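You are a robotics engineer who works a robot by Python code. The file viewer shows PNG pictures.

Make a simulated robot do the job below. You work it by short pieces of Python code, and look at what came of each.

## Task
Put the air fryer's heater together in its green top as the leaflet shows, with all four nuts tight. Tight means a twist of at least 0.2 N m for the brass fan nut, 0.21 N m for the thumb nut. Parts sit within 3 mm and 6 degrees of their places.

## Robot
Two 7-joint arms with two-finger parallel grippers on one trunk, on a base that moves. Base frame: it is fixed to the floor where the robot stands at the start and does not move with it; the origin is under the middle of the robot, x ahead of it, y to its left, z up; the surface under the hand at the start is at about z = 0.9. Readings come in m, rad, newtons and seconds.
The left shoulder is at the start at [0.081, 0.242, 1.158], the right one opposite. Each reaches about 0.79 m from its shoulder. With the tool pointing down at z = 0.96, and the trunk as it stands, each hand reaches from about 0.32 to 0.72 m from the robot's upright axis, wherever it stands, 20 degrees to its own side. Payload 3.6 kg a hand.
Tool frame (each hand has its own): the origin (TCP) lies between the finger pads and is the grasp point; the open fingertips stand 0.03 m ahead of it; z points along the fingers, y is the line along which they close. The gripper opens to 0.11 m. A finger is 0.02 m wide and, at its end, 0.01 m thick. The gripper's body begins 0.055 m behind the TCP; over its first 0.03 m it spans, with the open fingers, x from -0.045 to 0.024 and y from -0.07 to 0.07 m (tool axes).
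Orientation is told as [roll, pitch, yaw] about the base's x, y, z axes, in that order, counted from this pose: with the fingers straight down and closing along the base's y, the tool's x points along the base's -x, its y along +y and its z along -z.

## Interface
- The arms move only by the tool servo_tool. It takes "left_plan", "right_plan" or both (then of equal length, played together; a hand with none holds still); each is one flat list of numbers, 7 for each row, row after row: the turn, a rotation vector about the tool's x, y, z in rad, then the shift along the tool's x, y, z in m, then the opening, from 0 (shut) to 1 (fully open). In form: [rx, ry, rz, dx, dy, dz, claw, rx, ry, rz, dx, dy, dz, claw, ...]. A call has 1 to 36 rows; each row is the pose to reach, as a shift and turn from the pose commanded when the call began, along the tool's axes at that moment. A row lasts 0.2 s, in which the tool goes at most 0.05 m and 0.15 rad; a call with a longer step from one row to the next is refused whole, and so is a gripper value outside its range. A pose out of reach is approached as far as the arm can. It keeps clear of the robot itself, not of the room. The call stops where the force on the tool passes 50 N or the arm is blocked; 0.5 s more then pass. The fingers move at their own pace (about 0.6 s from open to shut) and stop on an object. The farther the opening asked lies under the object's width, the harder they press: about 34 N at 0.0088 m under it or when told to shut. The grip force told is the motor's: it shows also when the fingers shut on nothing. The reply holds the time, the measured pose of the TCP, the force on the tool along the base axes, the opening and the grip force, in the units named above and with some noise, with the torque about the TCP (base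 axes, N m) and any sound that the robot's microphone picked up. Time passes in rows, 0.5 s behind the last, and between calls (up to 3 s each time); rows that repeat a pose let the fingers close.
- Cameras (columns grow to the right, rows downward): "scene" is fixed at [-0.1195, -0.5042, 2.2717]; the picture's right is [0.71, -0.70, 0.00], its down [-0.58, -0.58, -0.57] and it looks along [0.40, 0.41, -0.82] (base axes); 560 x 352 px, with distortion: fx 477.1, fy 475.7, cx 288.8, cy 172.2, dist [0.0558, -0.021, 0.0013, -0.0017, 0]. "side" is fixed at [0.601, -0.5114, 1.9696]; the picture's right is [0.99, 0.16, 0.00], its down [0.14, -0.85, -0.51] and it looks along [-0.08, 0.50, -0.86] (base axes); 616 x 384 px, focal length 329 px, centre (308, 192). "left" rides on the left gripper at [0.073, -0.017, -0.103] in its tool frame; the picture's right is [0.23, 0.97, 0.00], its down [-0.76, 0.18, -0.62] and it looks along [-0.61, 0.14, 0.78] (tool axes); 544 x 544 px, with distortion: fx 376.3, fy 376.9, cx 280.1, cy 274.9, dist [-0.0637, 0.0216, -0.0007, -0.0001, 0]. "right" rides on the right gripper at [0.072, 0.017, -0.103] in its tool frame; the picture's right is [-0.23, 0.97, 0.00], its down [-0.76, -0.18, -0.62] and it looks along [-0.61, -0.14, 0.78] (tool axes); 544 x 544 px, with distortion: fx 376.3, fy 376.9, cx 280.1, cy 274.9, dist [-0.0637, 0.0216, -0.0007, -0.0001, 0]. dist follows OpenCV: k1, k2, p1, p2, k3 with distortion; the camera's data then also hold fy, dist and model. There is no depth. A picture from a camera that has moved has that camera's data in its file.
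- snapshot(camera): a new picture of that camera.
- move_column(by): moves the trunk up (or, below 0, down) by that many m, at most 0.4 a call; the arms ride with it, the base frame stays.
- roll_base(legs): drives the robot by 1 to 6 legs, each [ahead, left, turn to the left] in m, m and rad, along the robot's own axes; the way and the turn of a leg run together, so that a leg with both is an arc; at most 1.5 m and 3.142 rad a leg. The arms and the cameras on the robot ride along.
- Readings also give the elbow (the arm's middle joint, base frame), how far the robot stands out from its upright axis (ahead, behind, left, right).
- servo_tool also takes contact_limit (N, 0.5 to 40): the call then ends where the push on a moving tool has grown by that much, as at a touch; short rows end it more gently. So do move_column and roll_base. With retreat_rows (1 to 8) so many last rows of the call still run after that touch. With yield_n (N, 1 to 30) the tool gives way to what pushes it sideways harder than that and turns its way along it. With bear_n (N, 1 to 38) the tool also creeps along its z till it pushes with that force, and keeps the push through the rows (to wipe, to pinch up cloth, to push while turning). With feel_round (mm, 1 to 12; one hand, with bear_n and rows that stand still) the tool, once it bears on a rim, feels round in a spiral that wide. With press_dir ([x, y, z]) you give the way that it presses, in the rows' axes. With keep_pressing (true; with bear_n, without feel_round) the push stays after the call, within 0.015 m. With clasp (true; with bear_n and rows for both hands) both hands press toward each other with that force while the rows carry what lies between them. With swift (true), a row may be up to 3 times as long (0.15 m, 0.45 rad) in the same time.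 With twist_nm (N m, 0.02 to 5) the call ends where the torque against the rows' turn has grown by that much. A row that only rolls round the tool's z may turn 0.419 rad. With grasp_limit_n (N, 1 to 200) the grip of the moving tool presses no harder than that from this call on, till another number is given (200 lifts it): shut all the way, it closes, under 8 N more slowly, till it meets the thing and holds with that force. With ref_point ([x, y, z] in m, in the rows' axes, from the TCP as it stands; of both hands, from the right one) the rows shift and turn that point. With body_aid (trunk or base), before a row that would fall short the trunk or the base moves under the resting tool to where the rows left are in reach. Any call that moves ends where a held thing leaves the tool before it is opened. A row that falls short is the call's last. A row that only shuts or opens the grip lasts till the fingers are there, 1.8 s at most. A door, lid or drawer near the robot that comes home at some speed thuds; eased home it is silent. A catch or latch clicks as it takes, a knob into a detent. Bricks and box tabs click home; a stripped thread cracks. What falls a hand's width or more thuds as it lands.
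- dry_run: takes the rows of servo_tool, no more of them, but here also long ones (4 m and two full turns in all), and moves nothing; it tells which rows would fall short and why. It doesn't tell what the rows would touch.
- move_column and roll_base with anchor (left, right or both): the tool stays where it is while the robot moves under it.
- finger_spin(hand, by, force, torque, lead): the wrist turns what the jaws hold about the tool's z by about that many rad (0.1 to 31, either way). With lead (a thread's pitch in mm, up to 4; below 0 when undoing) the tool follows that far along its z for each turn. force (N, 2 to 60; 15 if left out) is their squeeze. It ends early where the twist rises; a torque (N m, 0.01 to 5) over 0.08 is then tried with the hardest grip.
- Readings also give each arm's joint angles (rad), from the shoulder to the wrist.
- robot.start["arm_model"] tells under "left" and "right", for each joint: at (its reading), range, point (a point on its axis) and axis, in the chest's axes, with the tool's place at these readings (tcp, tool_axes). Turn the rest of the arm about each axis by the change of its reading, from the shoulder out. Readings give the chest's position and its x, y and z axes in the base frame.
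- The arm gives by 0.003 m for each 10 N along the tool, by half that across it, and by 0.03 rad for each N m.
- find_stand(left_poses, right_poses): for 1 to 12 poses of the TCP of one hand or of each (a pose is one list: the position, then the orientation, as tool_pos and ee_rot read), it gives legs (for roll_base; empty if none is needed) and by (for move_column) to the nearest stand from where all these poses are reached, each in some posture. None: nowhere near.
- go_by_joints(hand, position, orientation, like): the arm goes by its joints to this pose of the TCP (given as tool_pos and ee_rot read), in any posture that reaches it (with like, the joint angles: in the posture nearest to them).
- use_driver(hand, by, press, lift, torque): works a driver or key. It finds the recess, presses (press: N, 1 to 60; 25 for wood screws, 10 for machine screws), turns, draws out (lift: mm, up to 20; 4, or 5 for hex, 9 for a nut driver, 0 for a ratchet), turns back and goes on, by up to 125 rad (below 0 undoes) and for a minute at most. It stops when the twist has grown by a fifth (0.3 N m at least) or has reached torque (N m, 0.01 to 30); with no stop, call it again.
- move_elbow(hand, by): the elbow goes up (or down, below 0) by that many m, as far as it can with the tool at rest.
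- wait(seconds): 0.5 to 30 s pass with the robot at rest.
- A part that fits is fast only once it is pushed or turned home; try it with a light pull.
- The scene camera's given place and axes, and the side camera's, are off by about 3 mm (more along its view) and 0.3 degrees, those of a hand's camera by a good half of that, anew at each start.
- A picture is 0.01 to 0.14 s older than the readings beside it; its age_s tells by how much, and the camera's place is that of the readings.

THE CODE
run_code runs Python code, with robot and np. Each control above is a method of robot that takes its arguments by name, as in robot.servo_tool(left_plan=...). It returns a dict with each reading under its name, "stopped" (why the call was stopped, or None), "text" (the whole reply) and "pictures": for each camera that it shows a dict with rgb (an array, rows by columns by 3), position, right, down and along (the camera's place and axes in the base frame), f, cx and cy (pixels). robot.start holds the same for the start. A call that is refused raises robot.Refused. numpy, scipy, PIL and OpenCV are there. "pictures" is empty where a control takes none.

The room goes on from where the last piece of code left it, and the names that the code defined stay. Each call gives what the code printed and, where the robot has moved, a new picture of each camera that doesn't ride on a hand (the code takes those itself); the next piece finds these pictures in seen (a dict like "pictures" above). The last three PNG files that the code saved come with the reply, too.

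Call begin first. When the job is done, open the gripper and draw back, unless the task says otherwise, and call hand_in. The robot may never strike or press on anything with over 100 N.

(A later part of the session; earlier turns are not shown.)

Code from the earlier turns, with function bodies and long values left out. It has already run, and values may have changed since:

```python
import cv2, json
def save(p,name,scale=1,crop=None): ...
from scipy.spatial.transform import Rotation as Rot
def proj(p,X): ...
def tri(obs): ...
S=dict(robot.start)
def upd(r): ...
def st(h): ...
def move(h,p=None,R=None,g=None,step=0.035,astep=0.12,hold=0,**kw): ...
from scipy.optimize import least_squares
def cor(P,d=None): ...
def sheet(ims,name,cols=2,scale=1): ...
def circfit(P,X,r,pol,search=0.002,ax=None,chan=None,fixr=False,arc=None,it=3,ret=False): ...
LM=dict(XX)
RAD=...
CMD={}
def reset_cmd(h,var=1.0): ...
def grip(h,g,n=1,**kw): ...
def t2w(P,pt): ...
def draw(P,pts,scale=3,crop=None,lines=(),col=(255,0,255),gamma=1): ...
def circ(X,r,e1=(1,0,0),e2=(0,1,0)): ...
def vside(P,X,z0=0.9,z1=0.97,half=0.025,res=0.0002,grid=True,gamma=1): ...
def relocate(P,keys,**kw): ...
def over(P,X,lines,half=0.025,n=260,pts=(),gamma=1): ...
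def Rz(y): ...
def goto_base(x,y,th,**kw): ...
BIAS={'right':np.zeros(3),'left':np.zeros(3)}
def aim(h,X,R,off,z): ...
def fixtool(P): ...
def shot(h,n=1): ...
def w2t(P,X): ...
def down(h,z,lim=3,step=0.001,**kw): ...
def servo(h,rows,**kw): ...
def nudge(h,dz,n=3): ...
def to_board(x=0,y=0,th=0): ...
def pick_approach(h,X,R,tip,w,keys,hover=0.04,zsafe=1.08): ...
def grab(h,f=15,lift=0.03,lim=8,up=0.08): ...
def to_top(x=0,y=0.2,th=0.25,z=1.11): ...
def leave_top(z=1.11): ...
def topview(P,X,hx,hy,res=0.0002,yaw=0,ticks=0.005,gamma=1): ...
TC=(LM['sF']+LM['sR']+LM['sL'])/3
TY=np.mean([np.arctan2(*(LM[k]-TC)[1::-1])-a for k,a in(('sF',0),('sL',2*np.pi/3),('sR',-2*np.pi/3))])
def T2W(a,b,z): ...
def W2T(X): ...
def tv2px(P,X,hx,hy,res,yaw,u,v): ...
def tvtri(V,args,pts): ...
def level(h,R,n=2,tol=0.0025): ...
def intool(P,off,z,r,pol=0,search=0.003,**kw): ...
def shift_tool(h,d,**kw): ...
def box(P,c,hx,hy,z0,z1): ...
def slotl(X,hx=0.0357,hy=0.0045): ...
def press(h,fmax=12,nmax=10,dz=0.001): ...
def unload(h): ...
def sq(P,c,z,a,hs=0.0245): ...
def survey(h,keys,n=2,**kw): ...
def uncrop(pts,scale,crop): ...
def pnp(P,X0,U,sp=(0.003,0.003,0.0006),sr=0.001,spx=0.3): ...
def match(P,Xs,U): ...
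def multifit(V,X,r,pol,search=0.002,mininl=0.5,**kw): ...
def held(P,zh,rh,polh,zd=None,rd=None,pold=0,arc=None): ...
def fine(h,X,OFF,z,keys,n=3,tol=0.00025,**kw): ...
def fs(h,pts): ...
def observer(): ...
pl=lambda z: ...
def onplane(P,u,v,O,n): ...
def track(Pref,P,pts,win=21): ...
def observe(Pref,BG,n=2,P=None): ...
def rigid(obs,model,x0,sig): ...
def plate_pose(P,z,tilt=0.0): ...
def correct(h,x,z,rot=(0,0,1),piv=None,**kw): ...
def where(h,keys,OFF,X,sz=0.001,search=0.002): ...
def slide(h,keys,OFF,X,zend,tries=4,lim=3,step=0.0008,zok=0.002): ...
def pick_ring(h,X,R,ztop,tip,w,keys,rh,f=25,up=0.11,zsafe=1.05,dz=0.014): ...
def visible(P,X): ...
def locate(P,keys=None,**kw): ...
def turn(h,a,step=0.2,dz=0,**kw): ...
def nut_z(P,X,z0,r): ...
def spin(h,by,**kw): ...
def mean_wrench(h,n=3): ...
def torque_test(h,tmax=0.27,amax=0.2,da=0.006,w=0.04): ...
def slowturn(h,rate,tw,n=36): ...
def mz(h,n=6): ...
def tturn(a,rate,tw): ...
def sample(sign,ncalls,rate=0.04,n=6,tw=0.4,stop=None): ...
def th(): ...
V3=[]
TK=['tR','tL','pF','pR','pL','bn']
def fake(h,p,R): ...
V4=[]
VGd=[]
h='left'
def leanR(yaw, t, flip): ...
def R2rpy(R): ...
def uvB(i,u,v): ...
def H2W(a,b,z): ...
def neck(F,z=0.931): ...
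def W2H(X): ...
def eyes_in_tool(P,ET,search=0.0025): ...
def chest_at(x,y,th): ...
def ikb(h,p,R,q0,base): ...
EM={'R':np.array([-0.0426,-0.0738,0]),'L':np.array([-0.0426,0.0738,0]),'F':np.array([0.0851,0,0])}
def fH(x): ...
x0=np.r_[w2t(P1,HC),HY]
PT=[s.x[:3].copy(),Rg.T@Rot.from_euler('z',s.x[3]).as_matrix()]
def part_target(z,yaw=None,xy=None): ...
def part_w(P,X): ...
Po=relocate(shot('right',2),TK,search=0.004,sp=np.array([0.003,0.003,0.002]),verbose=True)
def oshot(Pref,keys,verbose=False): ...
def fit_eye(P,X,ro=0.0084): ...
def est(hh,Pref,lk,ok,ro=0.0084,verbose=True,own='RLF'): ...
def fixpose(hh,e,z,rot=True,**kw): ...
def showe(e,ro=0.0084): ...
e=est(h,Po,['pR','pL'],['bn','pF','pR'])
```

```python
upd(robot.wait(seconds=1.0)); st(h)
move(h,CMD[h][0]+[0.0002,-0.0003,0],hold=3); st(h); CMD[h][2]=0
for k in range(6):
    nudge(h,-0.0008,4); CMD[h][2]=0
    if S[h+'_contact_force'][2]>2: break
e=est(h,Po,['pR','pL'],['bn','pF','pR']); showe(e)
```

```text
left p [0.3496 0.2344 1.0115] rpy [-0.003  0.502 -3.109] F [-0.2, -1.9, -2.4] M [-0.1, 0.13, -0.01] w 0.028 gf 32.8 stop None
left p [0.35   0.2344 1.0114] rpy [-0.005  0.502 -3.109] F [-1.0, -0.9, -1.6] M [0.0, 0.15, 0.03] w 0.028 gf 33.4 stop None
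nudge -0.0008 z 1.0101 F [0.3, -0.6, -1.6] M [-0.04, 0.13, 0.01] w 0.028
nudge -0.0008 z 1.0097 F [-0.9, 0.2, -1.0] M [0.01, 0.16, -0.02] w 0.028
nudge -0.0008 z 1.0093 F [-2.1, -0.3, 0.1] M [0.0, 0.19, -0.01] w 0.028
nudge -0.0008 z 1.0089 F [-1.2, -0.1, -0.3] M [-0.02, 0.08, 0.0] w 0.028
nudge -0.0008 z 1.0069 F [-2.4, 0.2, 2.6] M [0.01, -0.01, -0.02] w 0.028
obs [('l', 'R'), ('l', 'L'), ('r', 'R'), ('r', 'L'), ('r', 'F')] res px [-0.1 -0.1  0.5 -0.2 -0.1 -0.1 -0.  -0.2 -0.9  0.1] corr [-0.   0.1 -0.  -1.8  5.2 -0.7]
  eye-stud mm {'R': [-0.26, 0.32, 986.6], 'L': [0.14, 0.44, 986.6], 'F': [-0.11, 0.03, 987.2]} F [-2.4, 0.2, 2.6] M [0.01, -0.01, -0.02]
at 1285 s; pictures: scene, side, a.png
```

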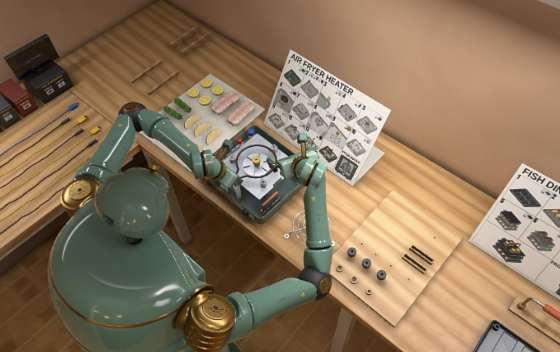

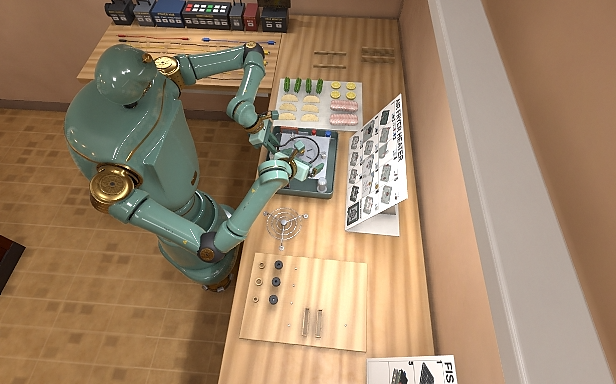

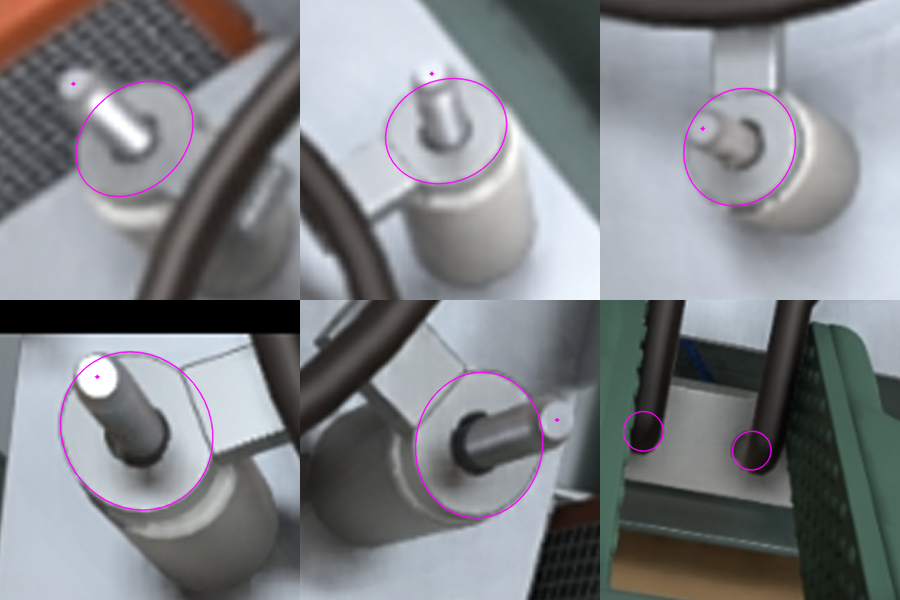

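```python
for k in range(4):
    nudge(h,-0.0006,4); CMD[h][2]=0
    if S[h+'_contact_force'][2]>7: break
e=est(h,Po,['pR','pL'],['bn','pF','pR'])
unload(h); grip(h,0.038/0.11,3); st(h)
e2=est(h,Po,['pR','pL'],['bn','pF','pR']); showe(e2)
save(draw(e2['Pr'],[],2.5,(0,0,450,380)),'b.png')
```

```text
nudge -0.0006 z 1.008 F [-2.0, 0.4, 2.2] M [-0.02, -0.01, -0.01] w 0.028
nudge -0.0006 z 1.008 F [-2.1, -1.1, 3.0] M [0.02, 0.0, -0.06] w 0.028
nudge -0.0006 z 1.0078 F [-1.7, 1.1, 5.1] M [-0.03, -0.1, 0.0] w 0.028
nudge -0.0006 z 1.0078 F [-1.3, 0.2, 4.7] M [-0.02, -0.09, -0.02] w 0.028
obs [('l', 'R'), ('l', 'L'), ('r', 'R'), ('r', 'F')] res px [-0.2 -0.3  0.4 -0.1 -0.6  0.2 -0.4 -0.2] corr [-0.  -0.1 -0.1  9.7 11.4  4.3]
  eye-stud mm {'R': [0.06, -0.09, 985.8], 'L': [-0.25, -0.0, 987.6], 'F': [-0.17, 0.21, 987.3]} F [-1.3, 0.2, 4.7] M [-0.02, -0.09, -0.02]
unloaded [-2.1, 0.9, -1.5] 1.0103
left p [0.351  0.2357 1.0081] rpy [-0.003  0.504 -3.109] F [1.1, 0.2, 0.3] M [-0.02, 0.0, 0.03] w 0.0379 gf 0.0 stop None
obs [('l', 'R'), ('l', 'L'), ('r', 'R'), ('r', 'L')] res px [-0.9 -1.2  1.3 -0.2 -1.6  0.7 -1.4 -0.2] corr [-0.2  0.3 -0.1 -7.8 -0.5 -1.1]
  eye-stud mm {'R': [-0.65, -0.87, 989.4], 'L': [-0.52, -0.76, 988.6], 'F': [-0.64, -0.93, 989.8]} F [1.1, 0.2, 0.3] M [-0.02, 0.0, 0.03]
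at 1293 s; pictures: scene, side, a.png, b.png
```

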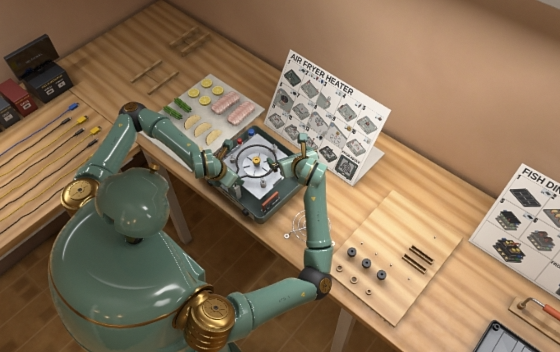

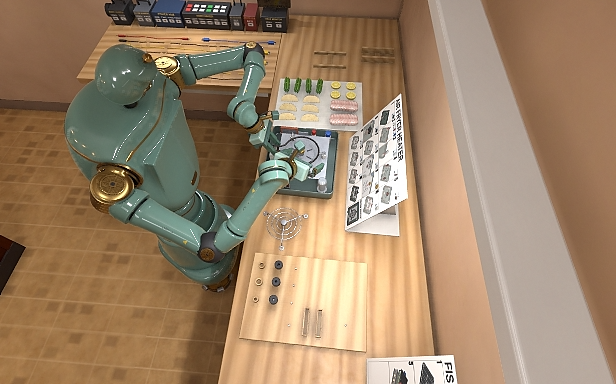

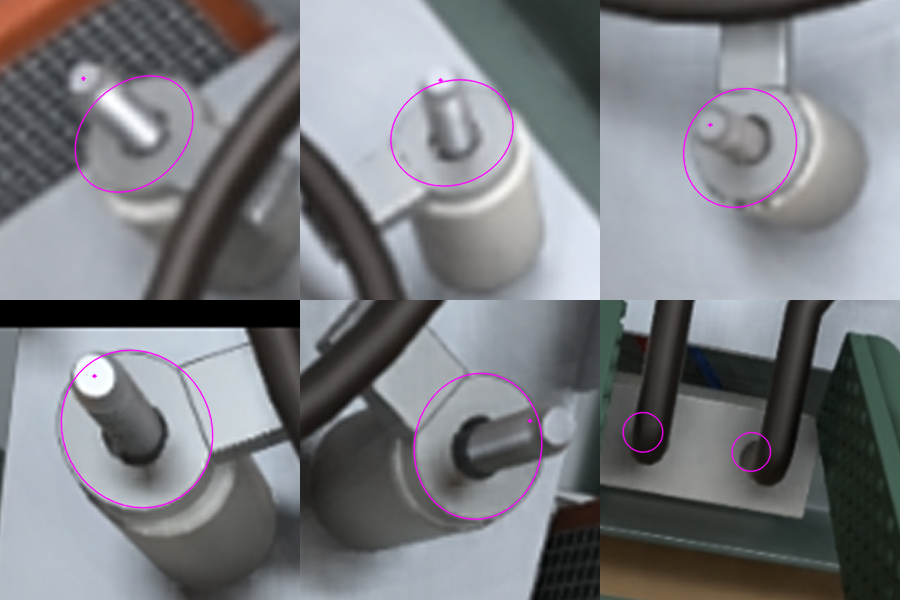

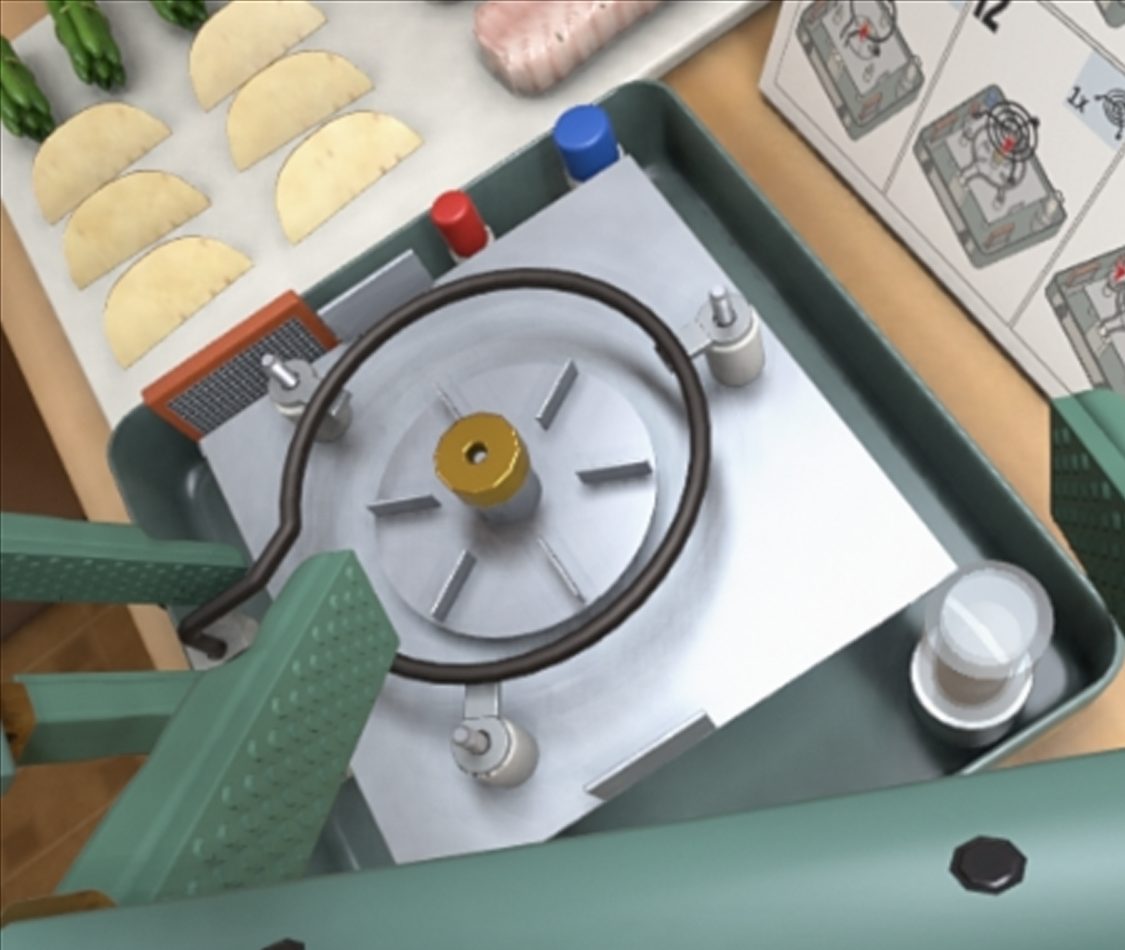

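```python
reset_cmd(h); r=move(h,CMD[h][0]+[-0.01,0,0.035],step=0.006,contact_limit=4); move(h,CMD[h][0]+[0,0.0,0.06])
move('right',[0.46,-0.02,1.13],leanR(1.3,0.5,True)); move('right',[0.40,-0.05,1.13],Rz(-1.3))
move(h,[0.33,0.43,1.13],leanR(0.9,0.2,True)); move(h,[0.30,0.45,1.13],Rz(-1.2),g=1.0); move(h,[0.30,0.45,1.13],Rz(0.05)); print(S['left_joint angles'],S['left_elbow'])
goto_base(0.0,0.2,0.3); st('left'); st('right'); h='right'; BIAS[h]=np.zeros(3)
V5=[]
for p,Rv in [((0.44,0.20,1.10),Rz(-1.5)),((0.42,0.24,1.10),Rz(-2.4)),((0.43,0.24,1.10),Rz(-0.7)),((0.44,0.22,1.10),Rz(0.2))]:
    move(h,p,Rv,g=1.0,hold=1)
    if not V5: survey(h,['bn','pF','pR','pL'],1,search=0.004,verbose=True)
    P=relocate(shot(h,2),['bn','pF','pR','pL'],search=0.002,sp=np.array([0.003,0.003,0.0006]),verbose=True); V5.append(P)
sheet([draw(P,[],1.4,(0,0,544,380)) for P in V5],'a.png',cols=2)
```

```text
[2.548, 1.1, -2.124, 1.976, 2.62, -1.993, 1.436] [0.0653, 0.6221, 1.297]
base [-0.0005, 0.1996, 0.305] None []
left p [0.3069 0.635  1.1311] rpy [ 0.005 -0.002  0.288] F [0.1, 0.7, -0.7] M [-0.01, 0.0, 0.01] w 0.1096 gf 0.0 stop None
right p [0.5221 0.1743 1.1285] rpy [-0.002  0.    -1.055] F [0.1, -0.2, 0.3] M [0.04, 0.01, 0.01] w 0.1096 gf 0.0 stop None
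['bn', 'pF', 'pR'] [-0.07 -0.09 -0.05 -0.    0.16  0.11]
true-cmd [[-0.67, -0.87, 0.43]]
['bn', 'pF', 'pR'] [-0.07 -0.09 -0.04 -0.    0.16  0.11]
['bn', 'pR', 'pL'] [-0.03 -0.14  0.02 -0.01  0.01  0.15]
['bn', 'pF'] [-0.02  0.09  0.03 -0.11]
['bn', 'pF', 'pR', 'pL'] [-0.    0.    0.01 -0.07  0.01  0.08 -0.01 -0.04]
at 1319 s; pictures: scene, side, a.png
```

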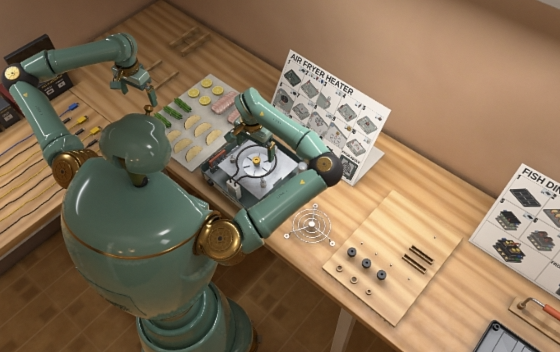

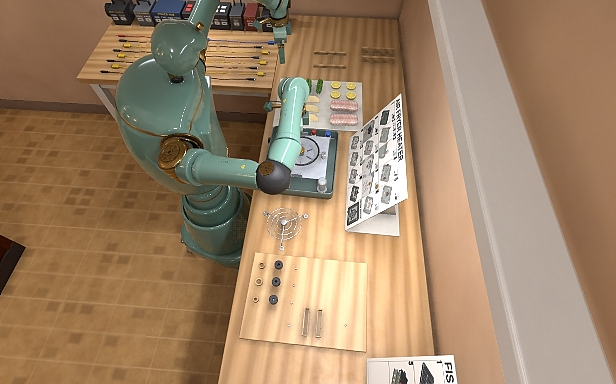

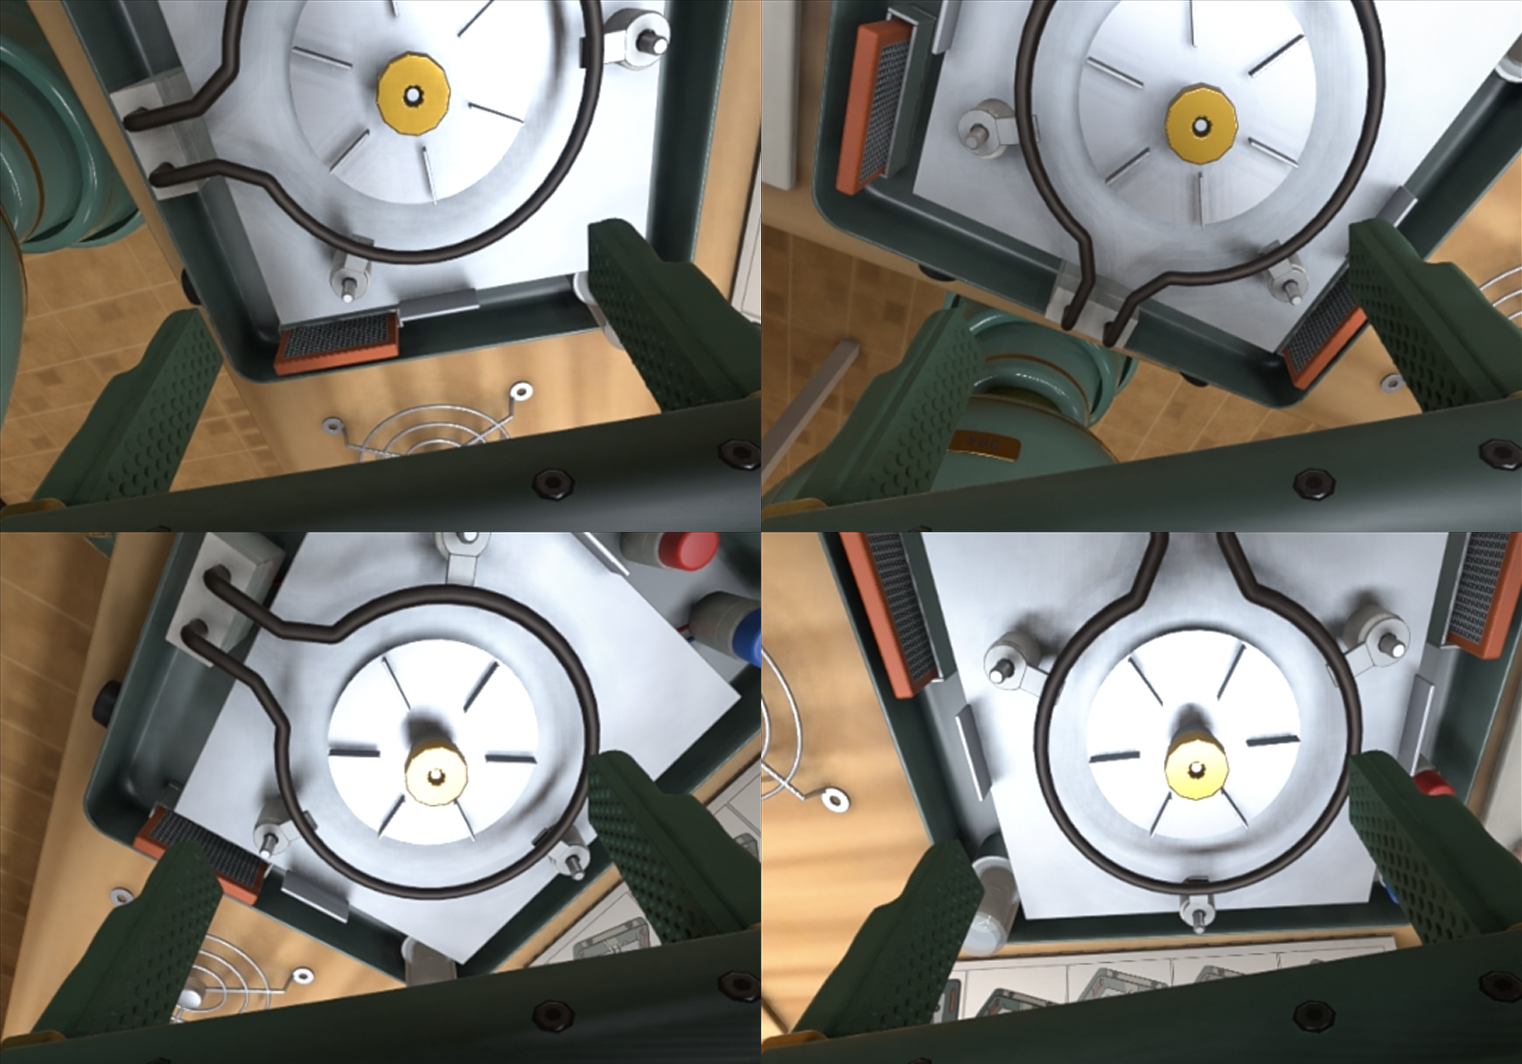

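```python
ims=[]
for P in V5:
    for k in 'FRL':
        X=LM['p'+k]
        if visible(P,X): ims.append(over(P,[X[0],X[1],0.985],[circ([X[0],X[1],0.986],0.0084)],0.02,n=200,pts=[X]))
sheet(ims,'a.png',cols=5)
# guard
g0={'hub':[(287,120),(820-544,101),(1372-1088,134),(285,532-400),(821-544,546-400)],
    'e1':[(381,16),None,(1258-1088,91),(393,537-400),(887-544,606-400)],
    'e2':[(171,74),(750-544,173),(1394-1088,218),None,(862-544,409-400)],
    'e3':[(309,208),(930-544,120),(1463-1088,33),(223,601-400),(717-544,554-400)]}
GE={}
for k,v in g0.items():
    X,er=tri([(P,*u) for P,u in zip(VGd,v) if u]); print(k,X,er)
    if k=='hub': GE[k],rr=multifit(VGd,X,0.010,0,0.002,mininl=0.4)
    else: GE[k],rr=multifit([P for P,u in zip(VGd,v) if u],X,0.0085,0,0.0015,mininl=0.4)
GC=np.mean([GE[k] for k in('e1','e2','e3')],0); print(GC,[(round(np.linalg.norm((GE[k]-GC)[:2]),4),round(np.arctan2(*(GE[k]-GC)[1::-1]),4)) for k in('e1','e2','e3')])
ims=[vside(P,GE['hub'],0.895,0.965,0.03) for P in VGd]+[over(P,GE['hub'],[circ(GE['hub'],0.01)],0.03,n=300) for P in VGd]
sheet(ims,'b.png',cols=5)
```

```text
hub [ 0.4409 -0.0336  0.9314] [0.31, 0.49, 0.51, 0.58, 0.34]
[ 0.4408 -0.0335  0.9322] r [9.66 9.77 9.86 9.68 9.73] [0.51, 0.39, 0.15, 0.26, 0.37]
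e1 [0.5104 0.0153 0.9039] [0.28, 0.22, 0.32, 0.38]
[0.5107 0.0153 0.9032] r [8.43 8.45 8.43 8.37] [0.34, 0.29, 0.21, 0.41]
e2 [0.3642 0.0026 0.9046] [0.68, 0.5, 0.05, 0.35]
[0.3637 0.0026 0.9038] r [8.28 8.44 8.49 8.39] [0.55, 0.49, 0.06, 0.43]
e3 [ 0.4477 -0.1184  0.9039] [0.76, 0.89, 0.37, 0.45, 0.5]
[ 0.4479 -0.1182  0.9042] r [8.22 8.3  8.27 8.4  8.58] [0.43, 0.5, 0.02, 0.26, 0.26]
[ 0.4408 -0.0335  0.9037] [(0.0853, 0.6084), (0.0851, 2.7047), (0.085, -1.4866)]
at 1319 s; pictures: a.png, b.png
```

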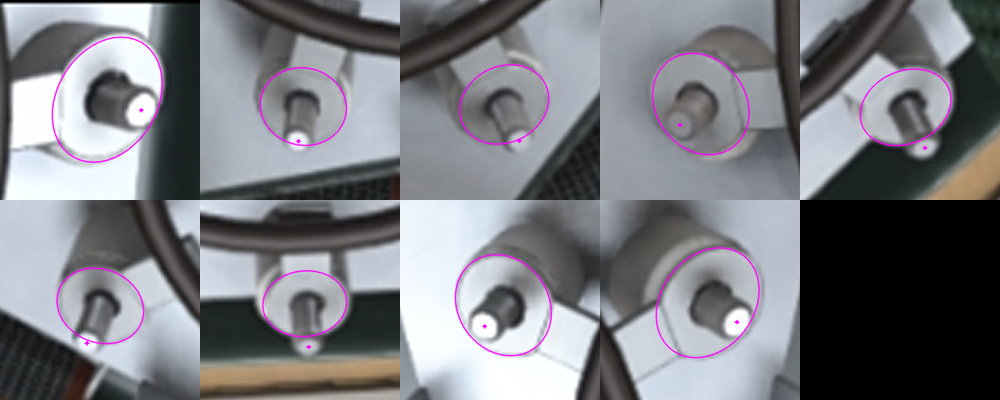

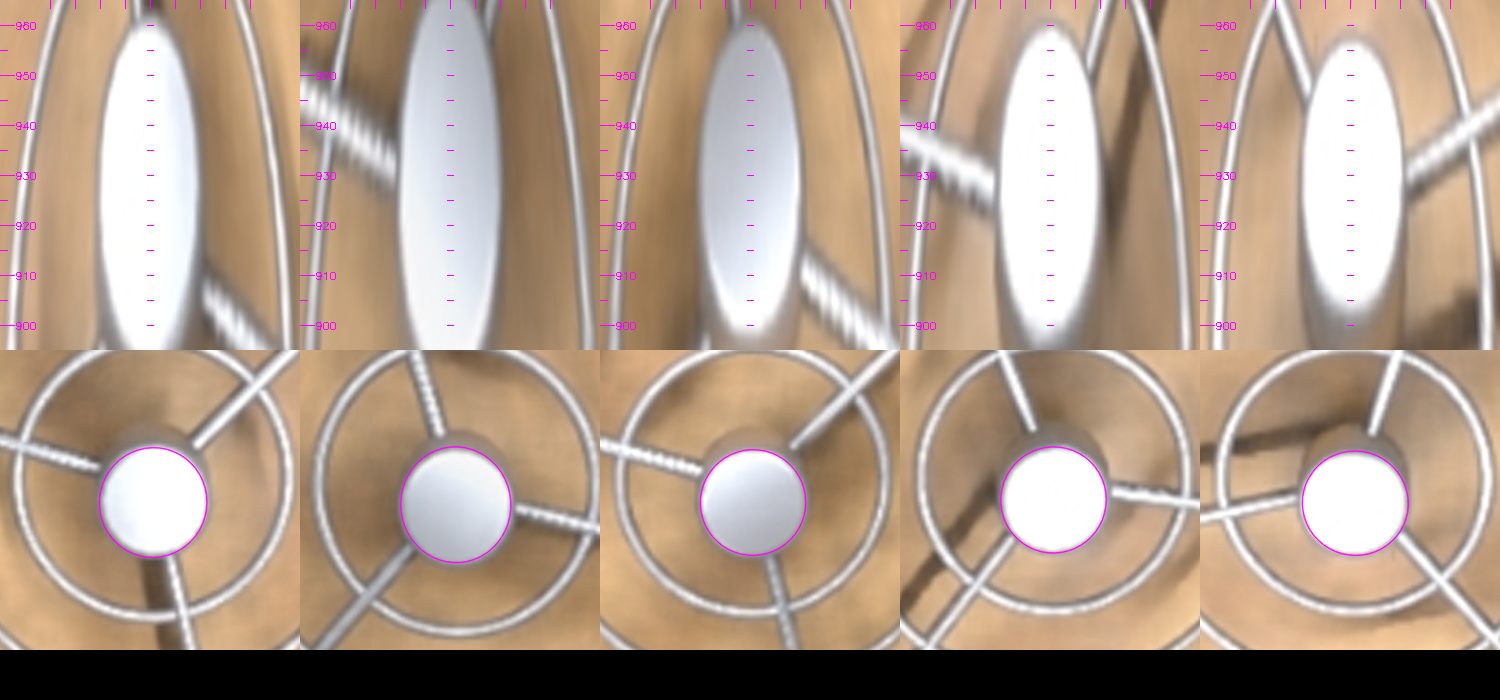

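```python
for r0 in (0.0245,0.0265,0.043,0.060):
    for pol in(1,-1):
        try: multifit(VGd,[GC[0],GC[1],0.918],r0,pol,0.003,mininl=0.3)
        except Exception as ex: print(r0,pol,'fail')
for k in('e1','e2','e3'):
    LM[k]=np.r_[GE[k][:2],0.9035]; RAD[k]=(0.0084,0); LM[k+'i']=LM[k].copy(); RAD[k+'i']=(0.0036,0)
LM['hub']=np.r_[GC[:2],0.9322]; RAD['hub']=(0.0098,0); GK=['e1','e2','e3','e1i','e2i','e3i','hub']; GY=0.609
R=Rz(GY-2*np.pi/3); X=LM['hub']
move(h,[0.44,0.1,1.11],Rz(-0.8),g=0.04/0.11); move(h,[X[0],X[1],1.04],R); BIAS[h]=np.zeros(3)
Ps=survey(h,GK,1,verbose=True,search=0.003)
move(h,aim(h,X,R,[0,0,0],0.985),R,step=0.015); level(h,R); Ps2=survey(h,GK,1,verbose=True,search=0.002)
P=Ps2[0]
save(draw(P,[],2,(0,0,544,400),[circ([X[0],X[1],z],0.01) for z in(0.9322,0.918)]),'a.png'); save(vside(P,X,0.9,0.95,0.03,res=0.0001),'b.png')
```

```text
[ 0.4408 -0.0336  0.9215] r [25.37 25.39 25.3  25.31 25.27] [0.39, 0.41, 0.06, 0.26, 0.34]
[ 0.4408 -0.0336  0.9217] r [26.72 26.69 26.63 26.71 26.71] [0.38, 0.42, 0.05, 0.25, 0.31]
[ 0.4408 -0.0336  0.9215] r [25.37 25.39 25.3  25.31 25.27] [0.39, 0.4, 0.06, 0.27, 0.34]
[ 0.4408 -0.0336  0.9217] r [26.64 26.61 26.55 26.63 26.63] [0.38, 0.42, 0.05, 0.25, 0.31]
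[ 0.4408 -0.0336  0.9214] r [42.43 42.46 42.31 42.38 42.3 ] [0.37, 0.39, 0.08, 0.26, 0.33]
[ 0.4408 -0.0336  0.9217] r [43.62 43.61 43.49 43.6  43.54] [0.37, 0.41, 0.06, 0.25, 0.32]
[ 0.4408 -0.0336  0.9213] r [59.46 59.53 59.3  59.41 59.29] [0.36, 0.38, 0.09, 0.26, 0.33]
[ 0.4403 -0.0334  0.9197] r [61.04 61.06 60.87 59.64 59.58] [0.78, 0.65, 0.27, 0.65, 0.26]
['e1', 'e2', 'e3', 'e1i', 'e2i', 'e3i', 'hub'] [ 0.08 -0.09  0.04  0.18 -0.04  0.1   0.07 -0.14  0.22  0.09 -0.18 -0.01 -0.25 -0.07]
true-cmd [[1.42, 1.49, 0.45]]
rpy [0.003, -0.001, -1.487]
['e1', 'e2', 'e3', 'e1i', 'e2i', 'e3i', 'hub'] [ 0.14 -0.04  0.15  0.04 -0.29  0.17  0.08  0.01 -0.01  0.17  0.09 -0.14 -0.34 -0.18]
true-cmd [[1.66, 1.49, 0.81]]
at 1326 s; pictures: scene, side, a.png, b.png
```

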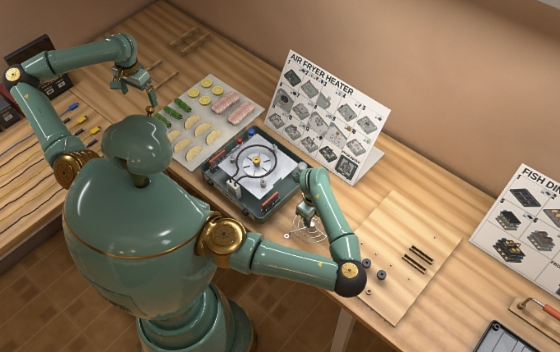

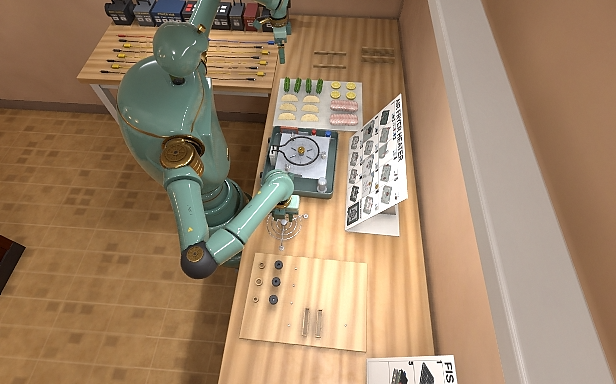

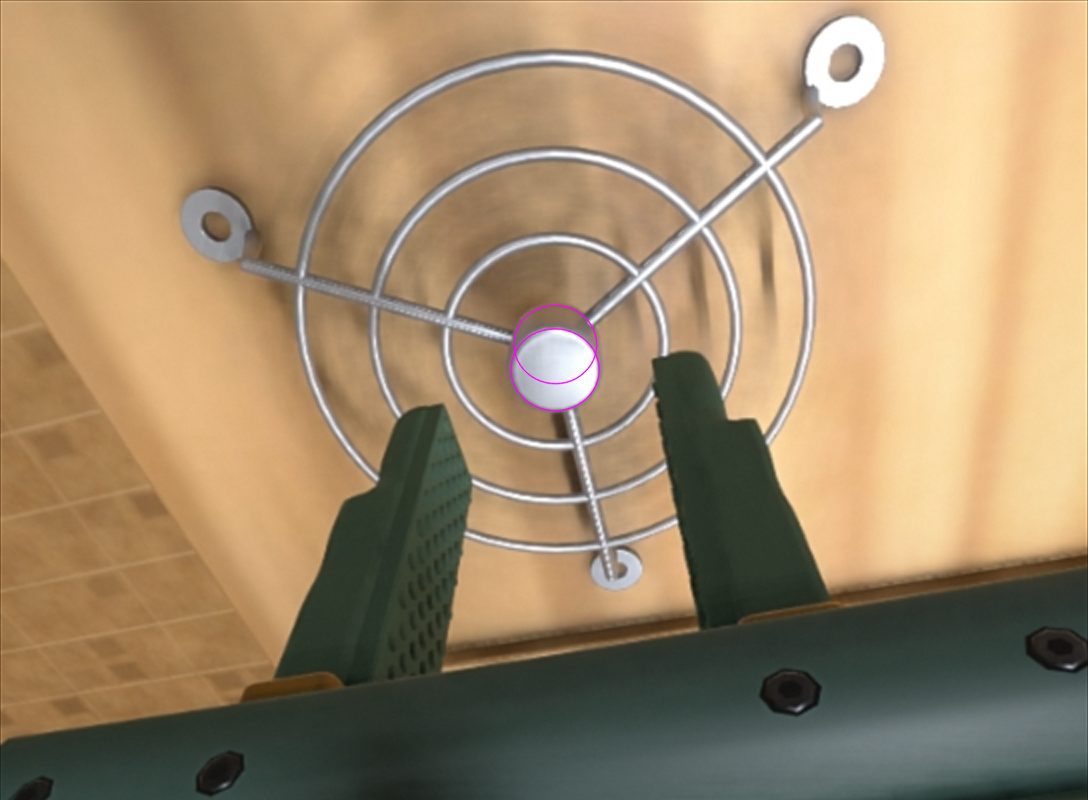

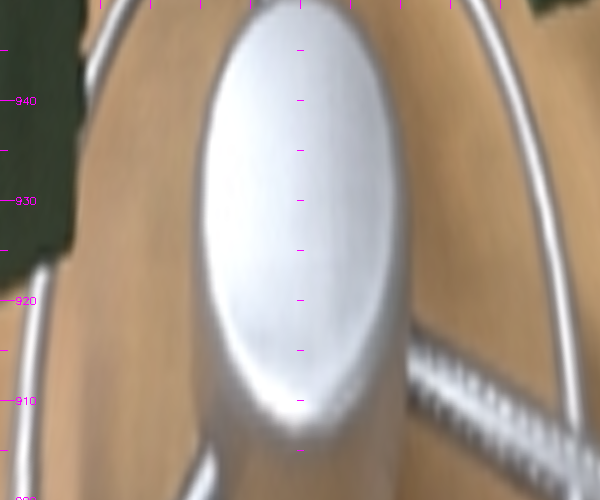

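```python
move(h,aim(h,X,R,[0,0,0],0.968),R,g=0.032/0.11,step=0.008)
P=fine(h,X,np.zeros(3),0.968,GK,search=0.002,n=1,tol=0.0005)
r=down(h,0.9537,lim=2.5,step=0.001)
if r['stopped']: move(h,CMD[h][0]+[0,0,0.001])
P1=relocate(shot(h,2),GK,search=0.002,sp=np.array([0.003,0.003,0.001]),verbose=True); print(P1['tool'][0],P1['off'])
tR_=P1['tool'][1]; HAX=(tR_.T@np.array([1.,0,0]),tR_.T@np.array([0,1.,0])); ET={k:w2t(P1,LM[k]) for k in('e1','e2','e3')}
eyes_in_tool(P1,ET)
grip(h,0,1,grasp_limit_n=10); st(h); grip(h,0,2,grasp_limit_n=30); st(h); Pg=shot(h,2); eg=eyes_in_tool(Pg,ET)
r=move(h,CMD[h][0]+[0,0,0.012],step=0.002,hold=4); st(h); Ph=shot(h,2); eh=eyes_in_tool(Ph,ET)
sheet([draw(P,[],1.5,(0,0,544,400),[circ(t2w(P,t),0.0084) for t in ET.values()]) for P in(P1,Ph)],'a.png')
```

```text
err mm [ 0.53 -0.33  0.05]
err mm [-0.23  0.34 -0.3 ]
z true 0.9556 F [0.9, 0.5, -0.3] M [0.01, 0.01, -0.01] w 0.0321
['e1', 'e2', 'e1i', 'e2i', 'hub'] [ 0.14 -0.04  0.08 -0.02  0.04  0.04  0.    0.25 -0.37 -0.21]
[ 0.4412 -0.034   0.9539] [ 0.0002 -0.0001 -0.     -0.0002 -0.001   0.0008]
   e1 shift [-0.05 -0.01] r 8.36 0.92 uv [450.6  39.3] inner (array([450.7,  39.2]), 3.61, 0.99)
   e2 shift [-0.04 -0.  ] r 8.56 0.76 uv [ 80.1 131.3] inner (array([ 80.2, 131. ]), 3.56, 1.0)
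   e3 shift [0.3  0.06] r 8.22 0.49 uv [310.4 318.1] inner (array([310.8, 318.2]), 3.26, 0.53)
right p [ 0.4396 -0.0355  0.9544] rpy [-0.001 -0.004 -1.479] F [0.4, -0.2, 0.3] M [0.04, -0.08, -0.04] w 0.0208 gf 9.5 stop None
right p [ 0.4395 -0.0344  0.9542] rpy [-0.001 -0.004 -1.479] F [0.5, -0.6, 1.8] M [-0.02, -0.12, -0.06] w 0.0205 gf 29.0 stop None
   e1 shift [ 0.4 -0.5] r 8.37 0.93 uv [451.7  40.7] inner (array([451.9,  40.5]), 3.62, 1.0)
   e2 shift [ 0.27 -0.46] r 8.57 0.76 uv [ 81.3 132.3] inner (array([ 81.3, 132. ]), 3.55, 1.0)
   e3 shift [ 1.26 -1.03] r 8.82 0.28 uv [312.2 319.2] inner (array([311.8, 320.6]), 3.24, 0.25)
right p [ 0.4412 -0.0336  0.9645] rpy [-0.001 -0.004 -1.479] F [-0.3, 0.0, -1.6] M [0.01, 0.02, -0.01] w 0.0205 gf 28.7 stop None
   e1 shift [ 0.4  -0.51] r 8.35 0.93 uv [451.7  40.7] inner (array([451.9,  40.5]), 3.62, 1.0)
   e2 shift [ 0.26 -0.43] r 8.57 0.82 uv [ 81.2 132.2] inner (array([ 81.4, 132. ]), 3.58, 0.99)
   e3 shift [ 1.17 -0.73] r 8.65 0.32 uv [312.  318.9] inner (array([311.7, 320.1]), 3.3, 0.26)
at 1335 s; pictures: scene, side, a.png
```

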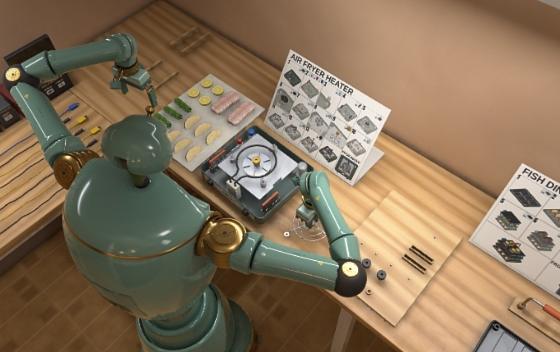

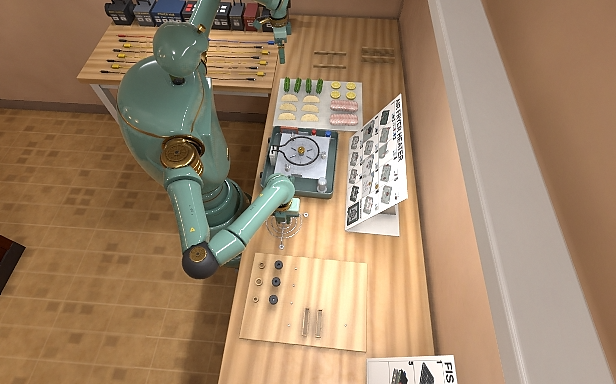

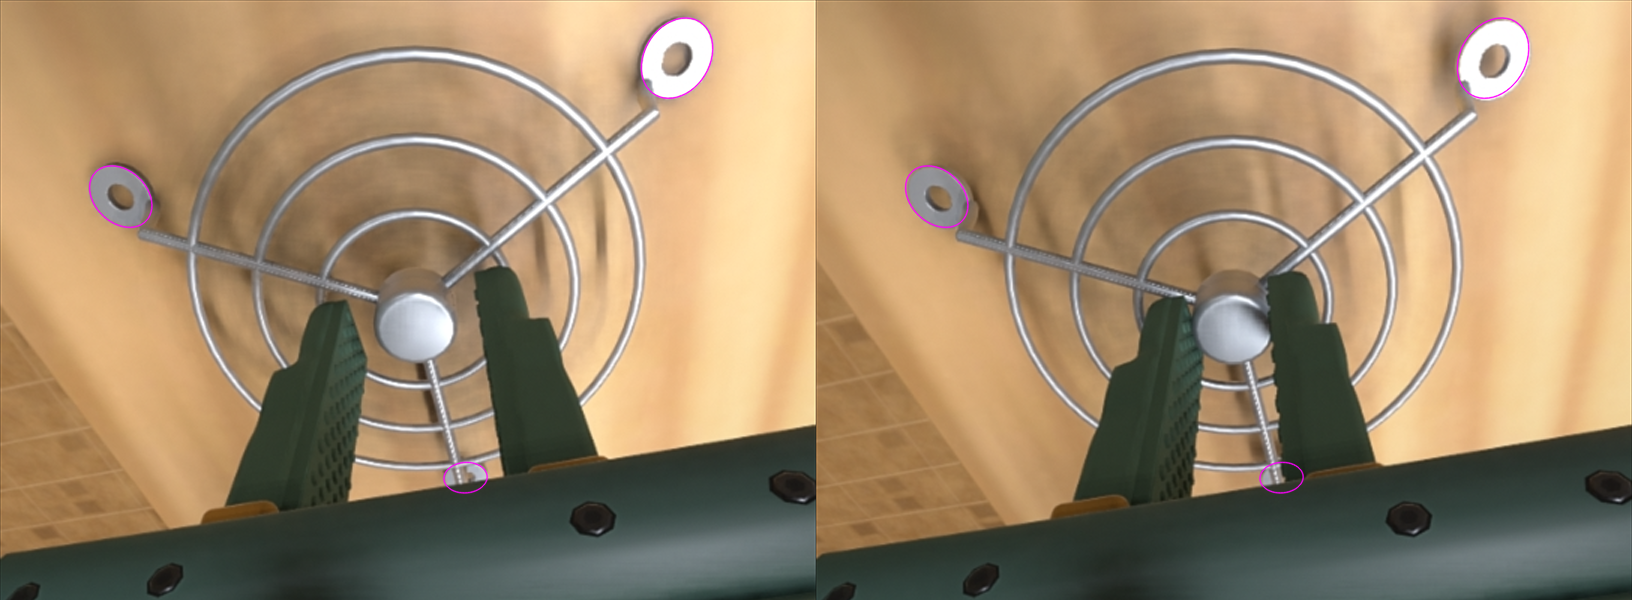

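```python
uvs=[np.array([81.25,132.1]),np.array([451.75,40.65])]
Rg=P1['tool'][1]; Rg=Rg@Rot.from_rotvec(0.5*Rot.from_matrix(Rg.T@Pg['tool'][1]).as_rotvec()).as_matrix()
def fH(x):
    Rh=Rg.T@Rot.from_euler('z',x[3]).as_matrix()
    return np.r_[np.concatenate([proj(Ph,t2w(Ph,x[:3]+Rh@EM[k]))[0]-u for k,u in zip('RL',uvs)])/0.15,(x[2]-x0[2])/0.0005]
x0=np.r_[w2t(P1,[GC[0],GC[1],0.9035]),GY-2*np.pi/3]; s=least_squares(fH,x0,x_scale=0.001); print(x0*1000,s.x*1000,s.fun)
PT=[s.x[:3].copy(),Rg.T@Rot.from_euler('z',s.x[3]).as_matrix()]
p,Rp=part_target(0.989); print(p,R2rpy(Rp))
move(h,CMD[h][0]+[0,0,0.145],step=0.02); BIAS[h]=np.zeros(3)
move(h,[0.45,0.15,1.11],Rz(-0.7),step=0.025); move(h,[p[0],p[1],1.11],Rp,step=0.02); 
TK=['pF','pR','pL','bn']
Ps=survey(h,TK,1,verbose=True,search=0.003)
move(h,p+[0,0,0.04]-BIAS[h],Rp,step=0.01,contact_limit=3); level(h,Rp)
Ps2=survey(h,TK,1,verbose=True,search=0.002); print(S['right_joint angles'])
sheet([draw(P,[LM[k] for k in TK],1.5,(0,0,544,400),[circ(part_w(P,EM[k]),0.0084) for k in 'RLF']) for P in(Ps[0],Ps2[0])],'a.png')
```

```text
[    0.7509    -0.3287    50.4281 -1485.3951] [    0.2194     0.0657    50.2944 -1485.0227] [ 0.0346 -0.0183 -0.0301 -0.001  -0.2673]
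[0.4543 0.2374 1.0393] [-0.0006 -0.004   0.0462]
['pR', 'pL'] [ 0.07  0.07 -0.06 -0.08]
true-cmd [[-0.71, -0.69, -0.7]]
rpy [-0.004, -0.007, 0.041]
['pR', 'pL', 'bn'] [-0.04  0.11 -0.01 -0.02  0.06 -0.09]
true-cmd [[-0.41, -0.44, -0.34]]
[1.934, 0.515, -1.543, 1.852, -2.04, 2.03, -2.215]
at 1343 s; pictures: scene, side, a.png
```

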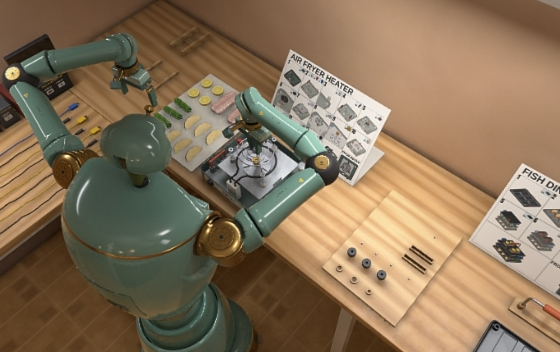

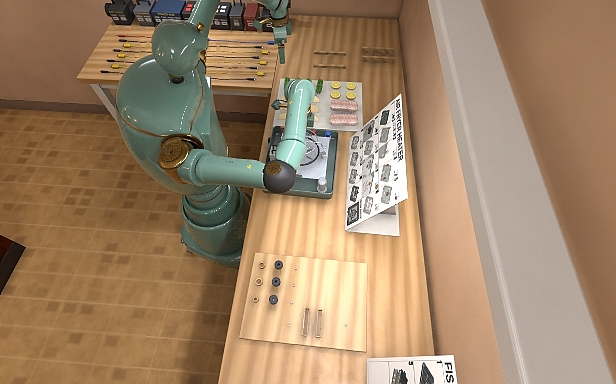

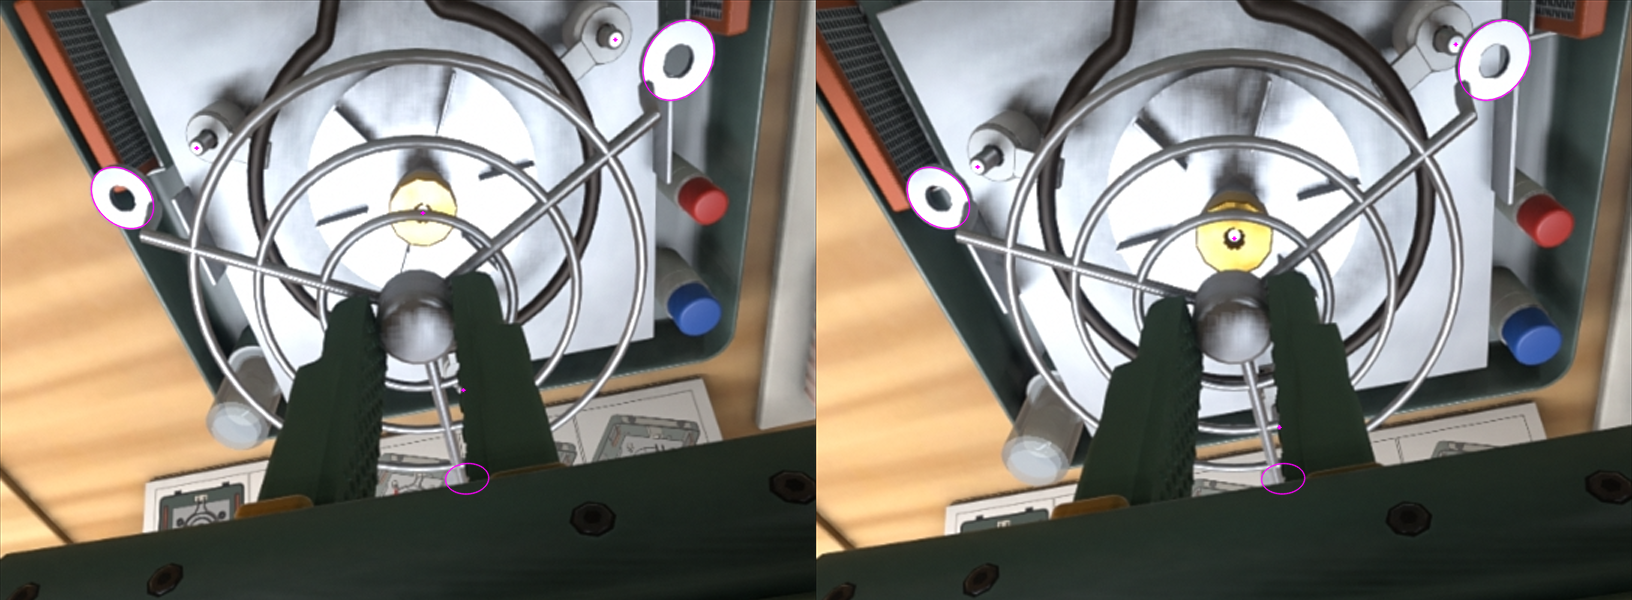

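```python
VV=[P for P in V3+V4+V5+Ps+Ps2+[Po] if 'off' in P]
for k,X0,r0 in[('redT',[0.4842,0.3609,0.972],0.0075),('blueT',[0.5413,0.3633,0.972],0.011)]:
    ob=[]
    for P in VV:
        if not visible(P,X0): continue
        u,v=proj(P,X0)[0].astype(int); im=P['rgb'].astype(float)
        ch=(im[...,0]-np.maximum(im[...,1],im[...,2])) if k=='redT' else (im[...,2]-im[...,0])
        m=(ch>45); m[:max(v-45,0)]=0; m[v+45:]=0; m[:,:max(u-45,0)]=0; m[:,u+45:]=0
        n,lab,stt,cen=cv2.connectedComponentsWithStats(m.astype(np.uint8))
        if n>1: j=1+stt[1:,4].argmax(); ob.append((P,*cen[j]))
    print(k,tri(ob))
ims=[over(P,[0.4842,0.3609,0.972],[circ([0.4842,0.3609,0.972],0.0075)],0.02,n=180) for P in VV if visible(P,[0.4842,0.3609,0.972])]
ims+=[over(P,[0.5413,0.3633,0.972],[circ([0.5413,0.3633,0.972],0.011)],0.02,n=180) for P in VV if visible(P,[0.5413,0.3633,0.972])]
sheet(ims,'b.png',cols=7)
def est1(hh,lk,verbose=True):
    Pl=relocate(shot(hh,2),lk,search=0.0015,sp=np.array([0.003,0.003,0.001]),sr=0.002,verbose=True)
    if 'off' in Pl: BIAS[hh]=Pl['tool'][0]-CMD[hh][0]; CMD[hh][2]=0
    c=part_w(Pl,[0,0,0]); Rn=Pl['tool'][1]@PT[1]; E={k:c+Rn@EM[k] for k in EM}
    print('  eye-stud mm',{k:np.round((E[k][:2]-LM['p'+k][:2])*1000,2).tolist()+[round(E[k][2]*1000,1)] for k in E},'F',S[hh+'_contact_force'],'M',S[hh+'_moment'])
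    return dict(c=c,R=Rn,E=E,Pl=Pl)
e=est1(h,TK); fixpose(h,e,1.025,step=0.003,contact_limit=3,hold=1)
e=est1(h,TK); eyes_in_tool(e['Pl'],ET)
save(draw(e['Pl'],[LM[k] for k in TK],2,(0,0,544,400),[circ(e['E'][k],0.0084) for k in 'RLF']),'a.png')
```

```text
redT (array([0.4847, 0.3614, 0.9584]), [0.23, 0.79, 1.9, 3.56, 0.5, 0.45, 0.08])
blueT (array([0.5418, 0.3609, 0.9611]), [1.81, 1.13, 2.26, 7.9, 1.53, 1.32, 0.79])
['pR', 'pL', 'bn'] [-0.02  0.05  0.    0.01  0.01 -0.07]
  eye-stud mm {'R': [0.27, 0.19, 1029.6], 'L': [0.84, 0.32, 1028.9], 'F': [0.51, -0.24, 1029.6]} F [-0.3, 0.1, -1.1] M [-0.01, 0.01, 0.0]
  move [-0.36 -0.3  -4.36] rot [4.1 2.7 4. ]
['pR', 'bn'] [-0.02  0.08  0.02 -0.09]
  eye-stud mm {'R': [0.56, -0.93, 1025.3], 'L': [-0.17, -0.85, 1025.4], 'F': [0.11, -0.27, 1025.0]} F [1.3, 0.0, -1.7] M [-0.01, -0.01, -0.03]
   e1 shift [ 0.46 -0.51] r 8.33 0.9 uv [451.8  40.7] inner (array([451.5,  40.5]), 3.75, 0.93)
   e2 shift [ 0.19 -0.45] r 8.42 0.83 uv [ 81.1 132.3] inner (array([ 81.2, 132.1]), 3.6, 0.97)
   e3 shift [0.86 2.  ] r 8.72 0.28 uv [311.  315.7] inner (array([314.9, 314.6]), 4.84, 0.35)
at 1344 s; pictures: scene, side, b.png, a.png
```

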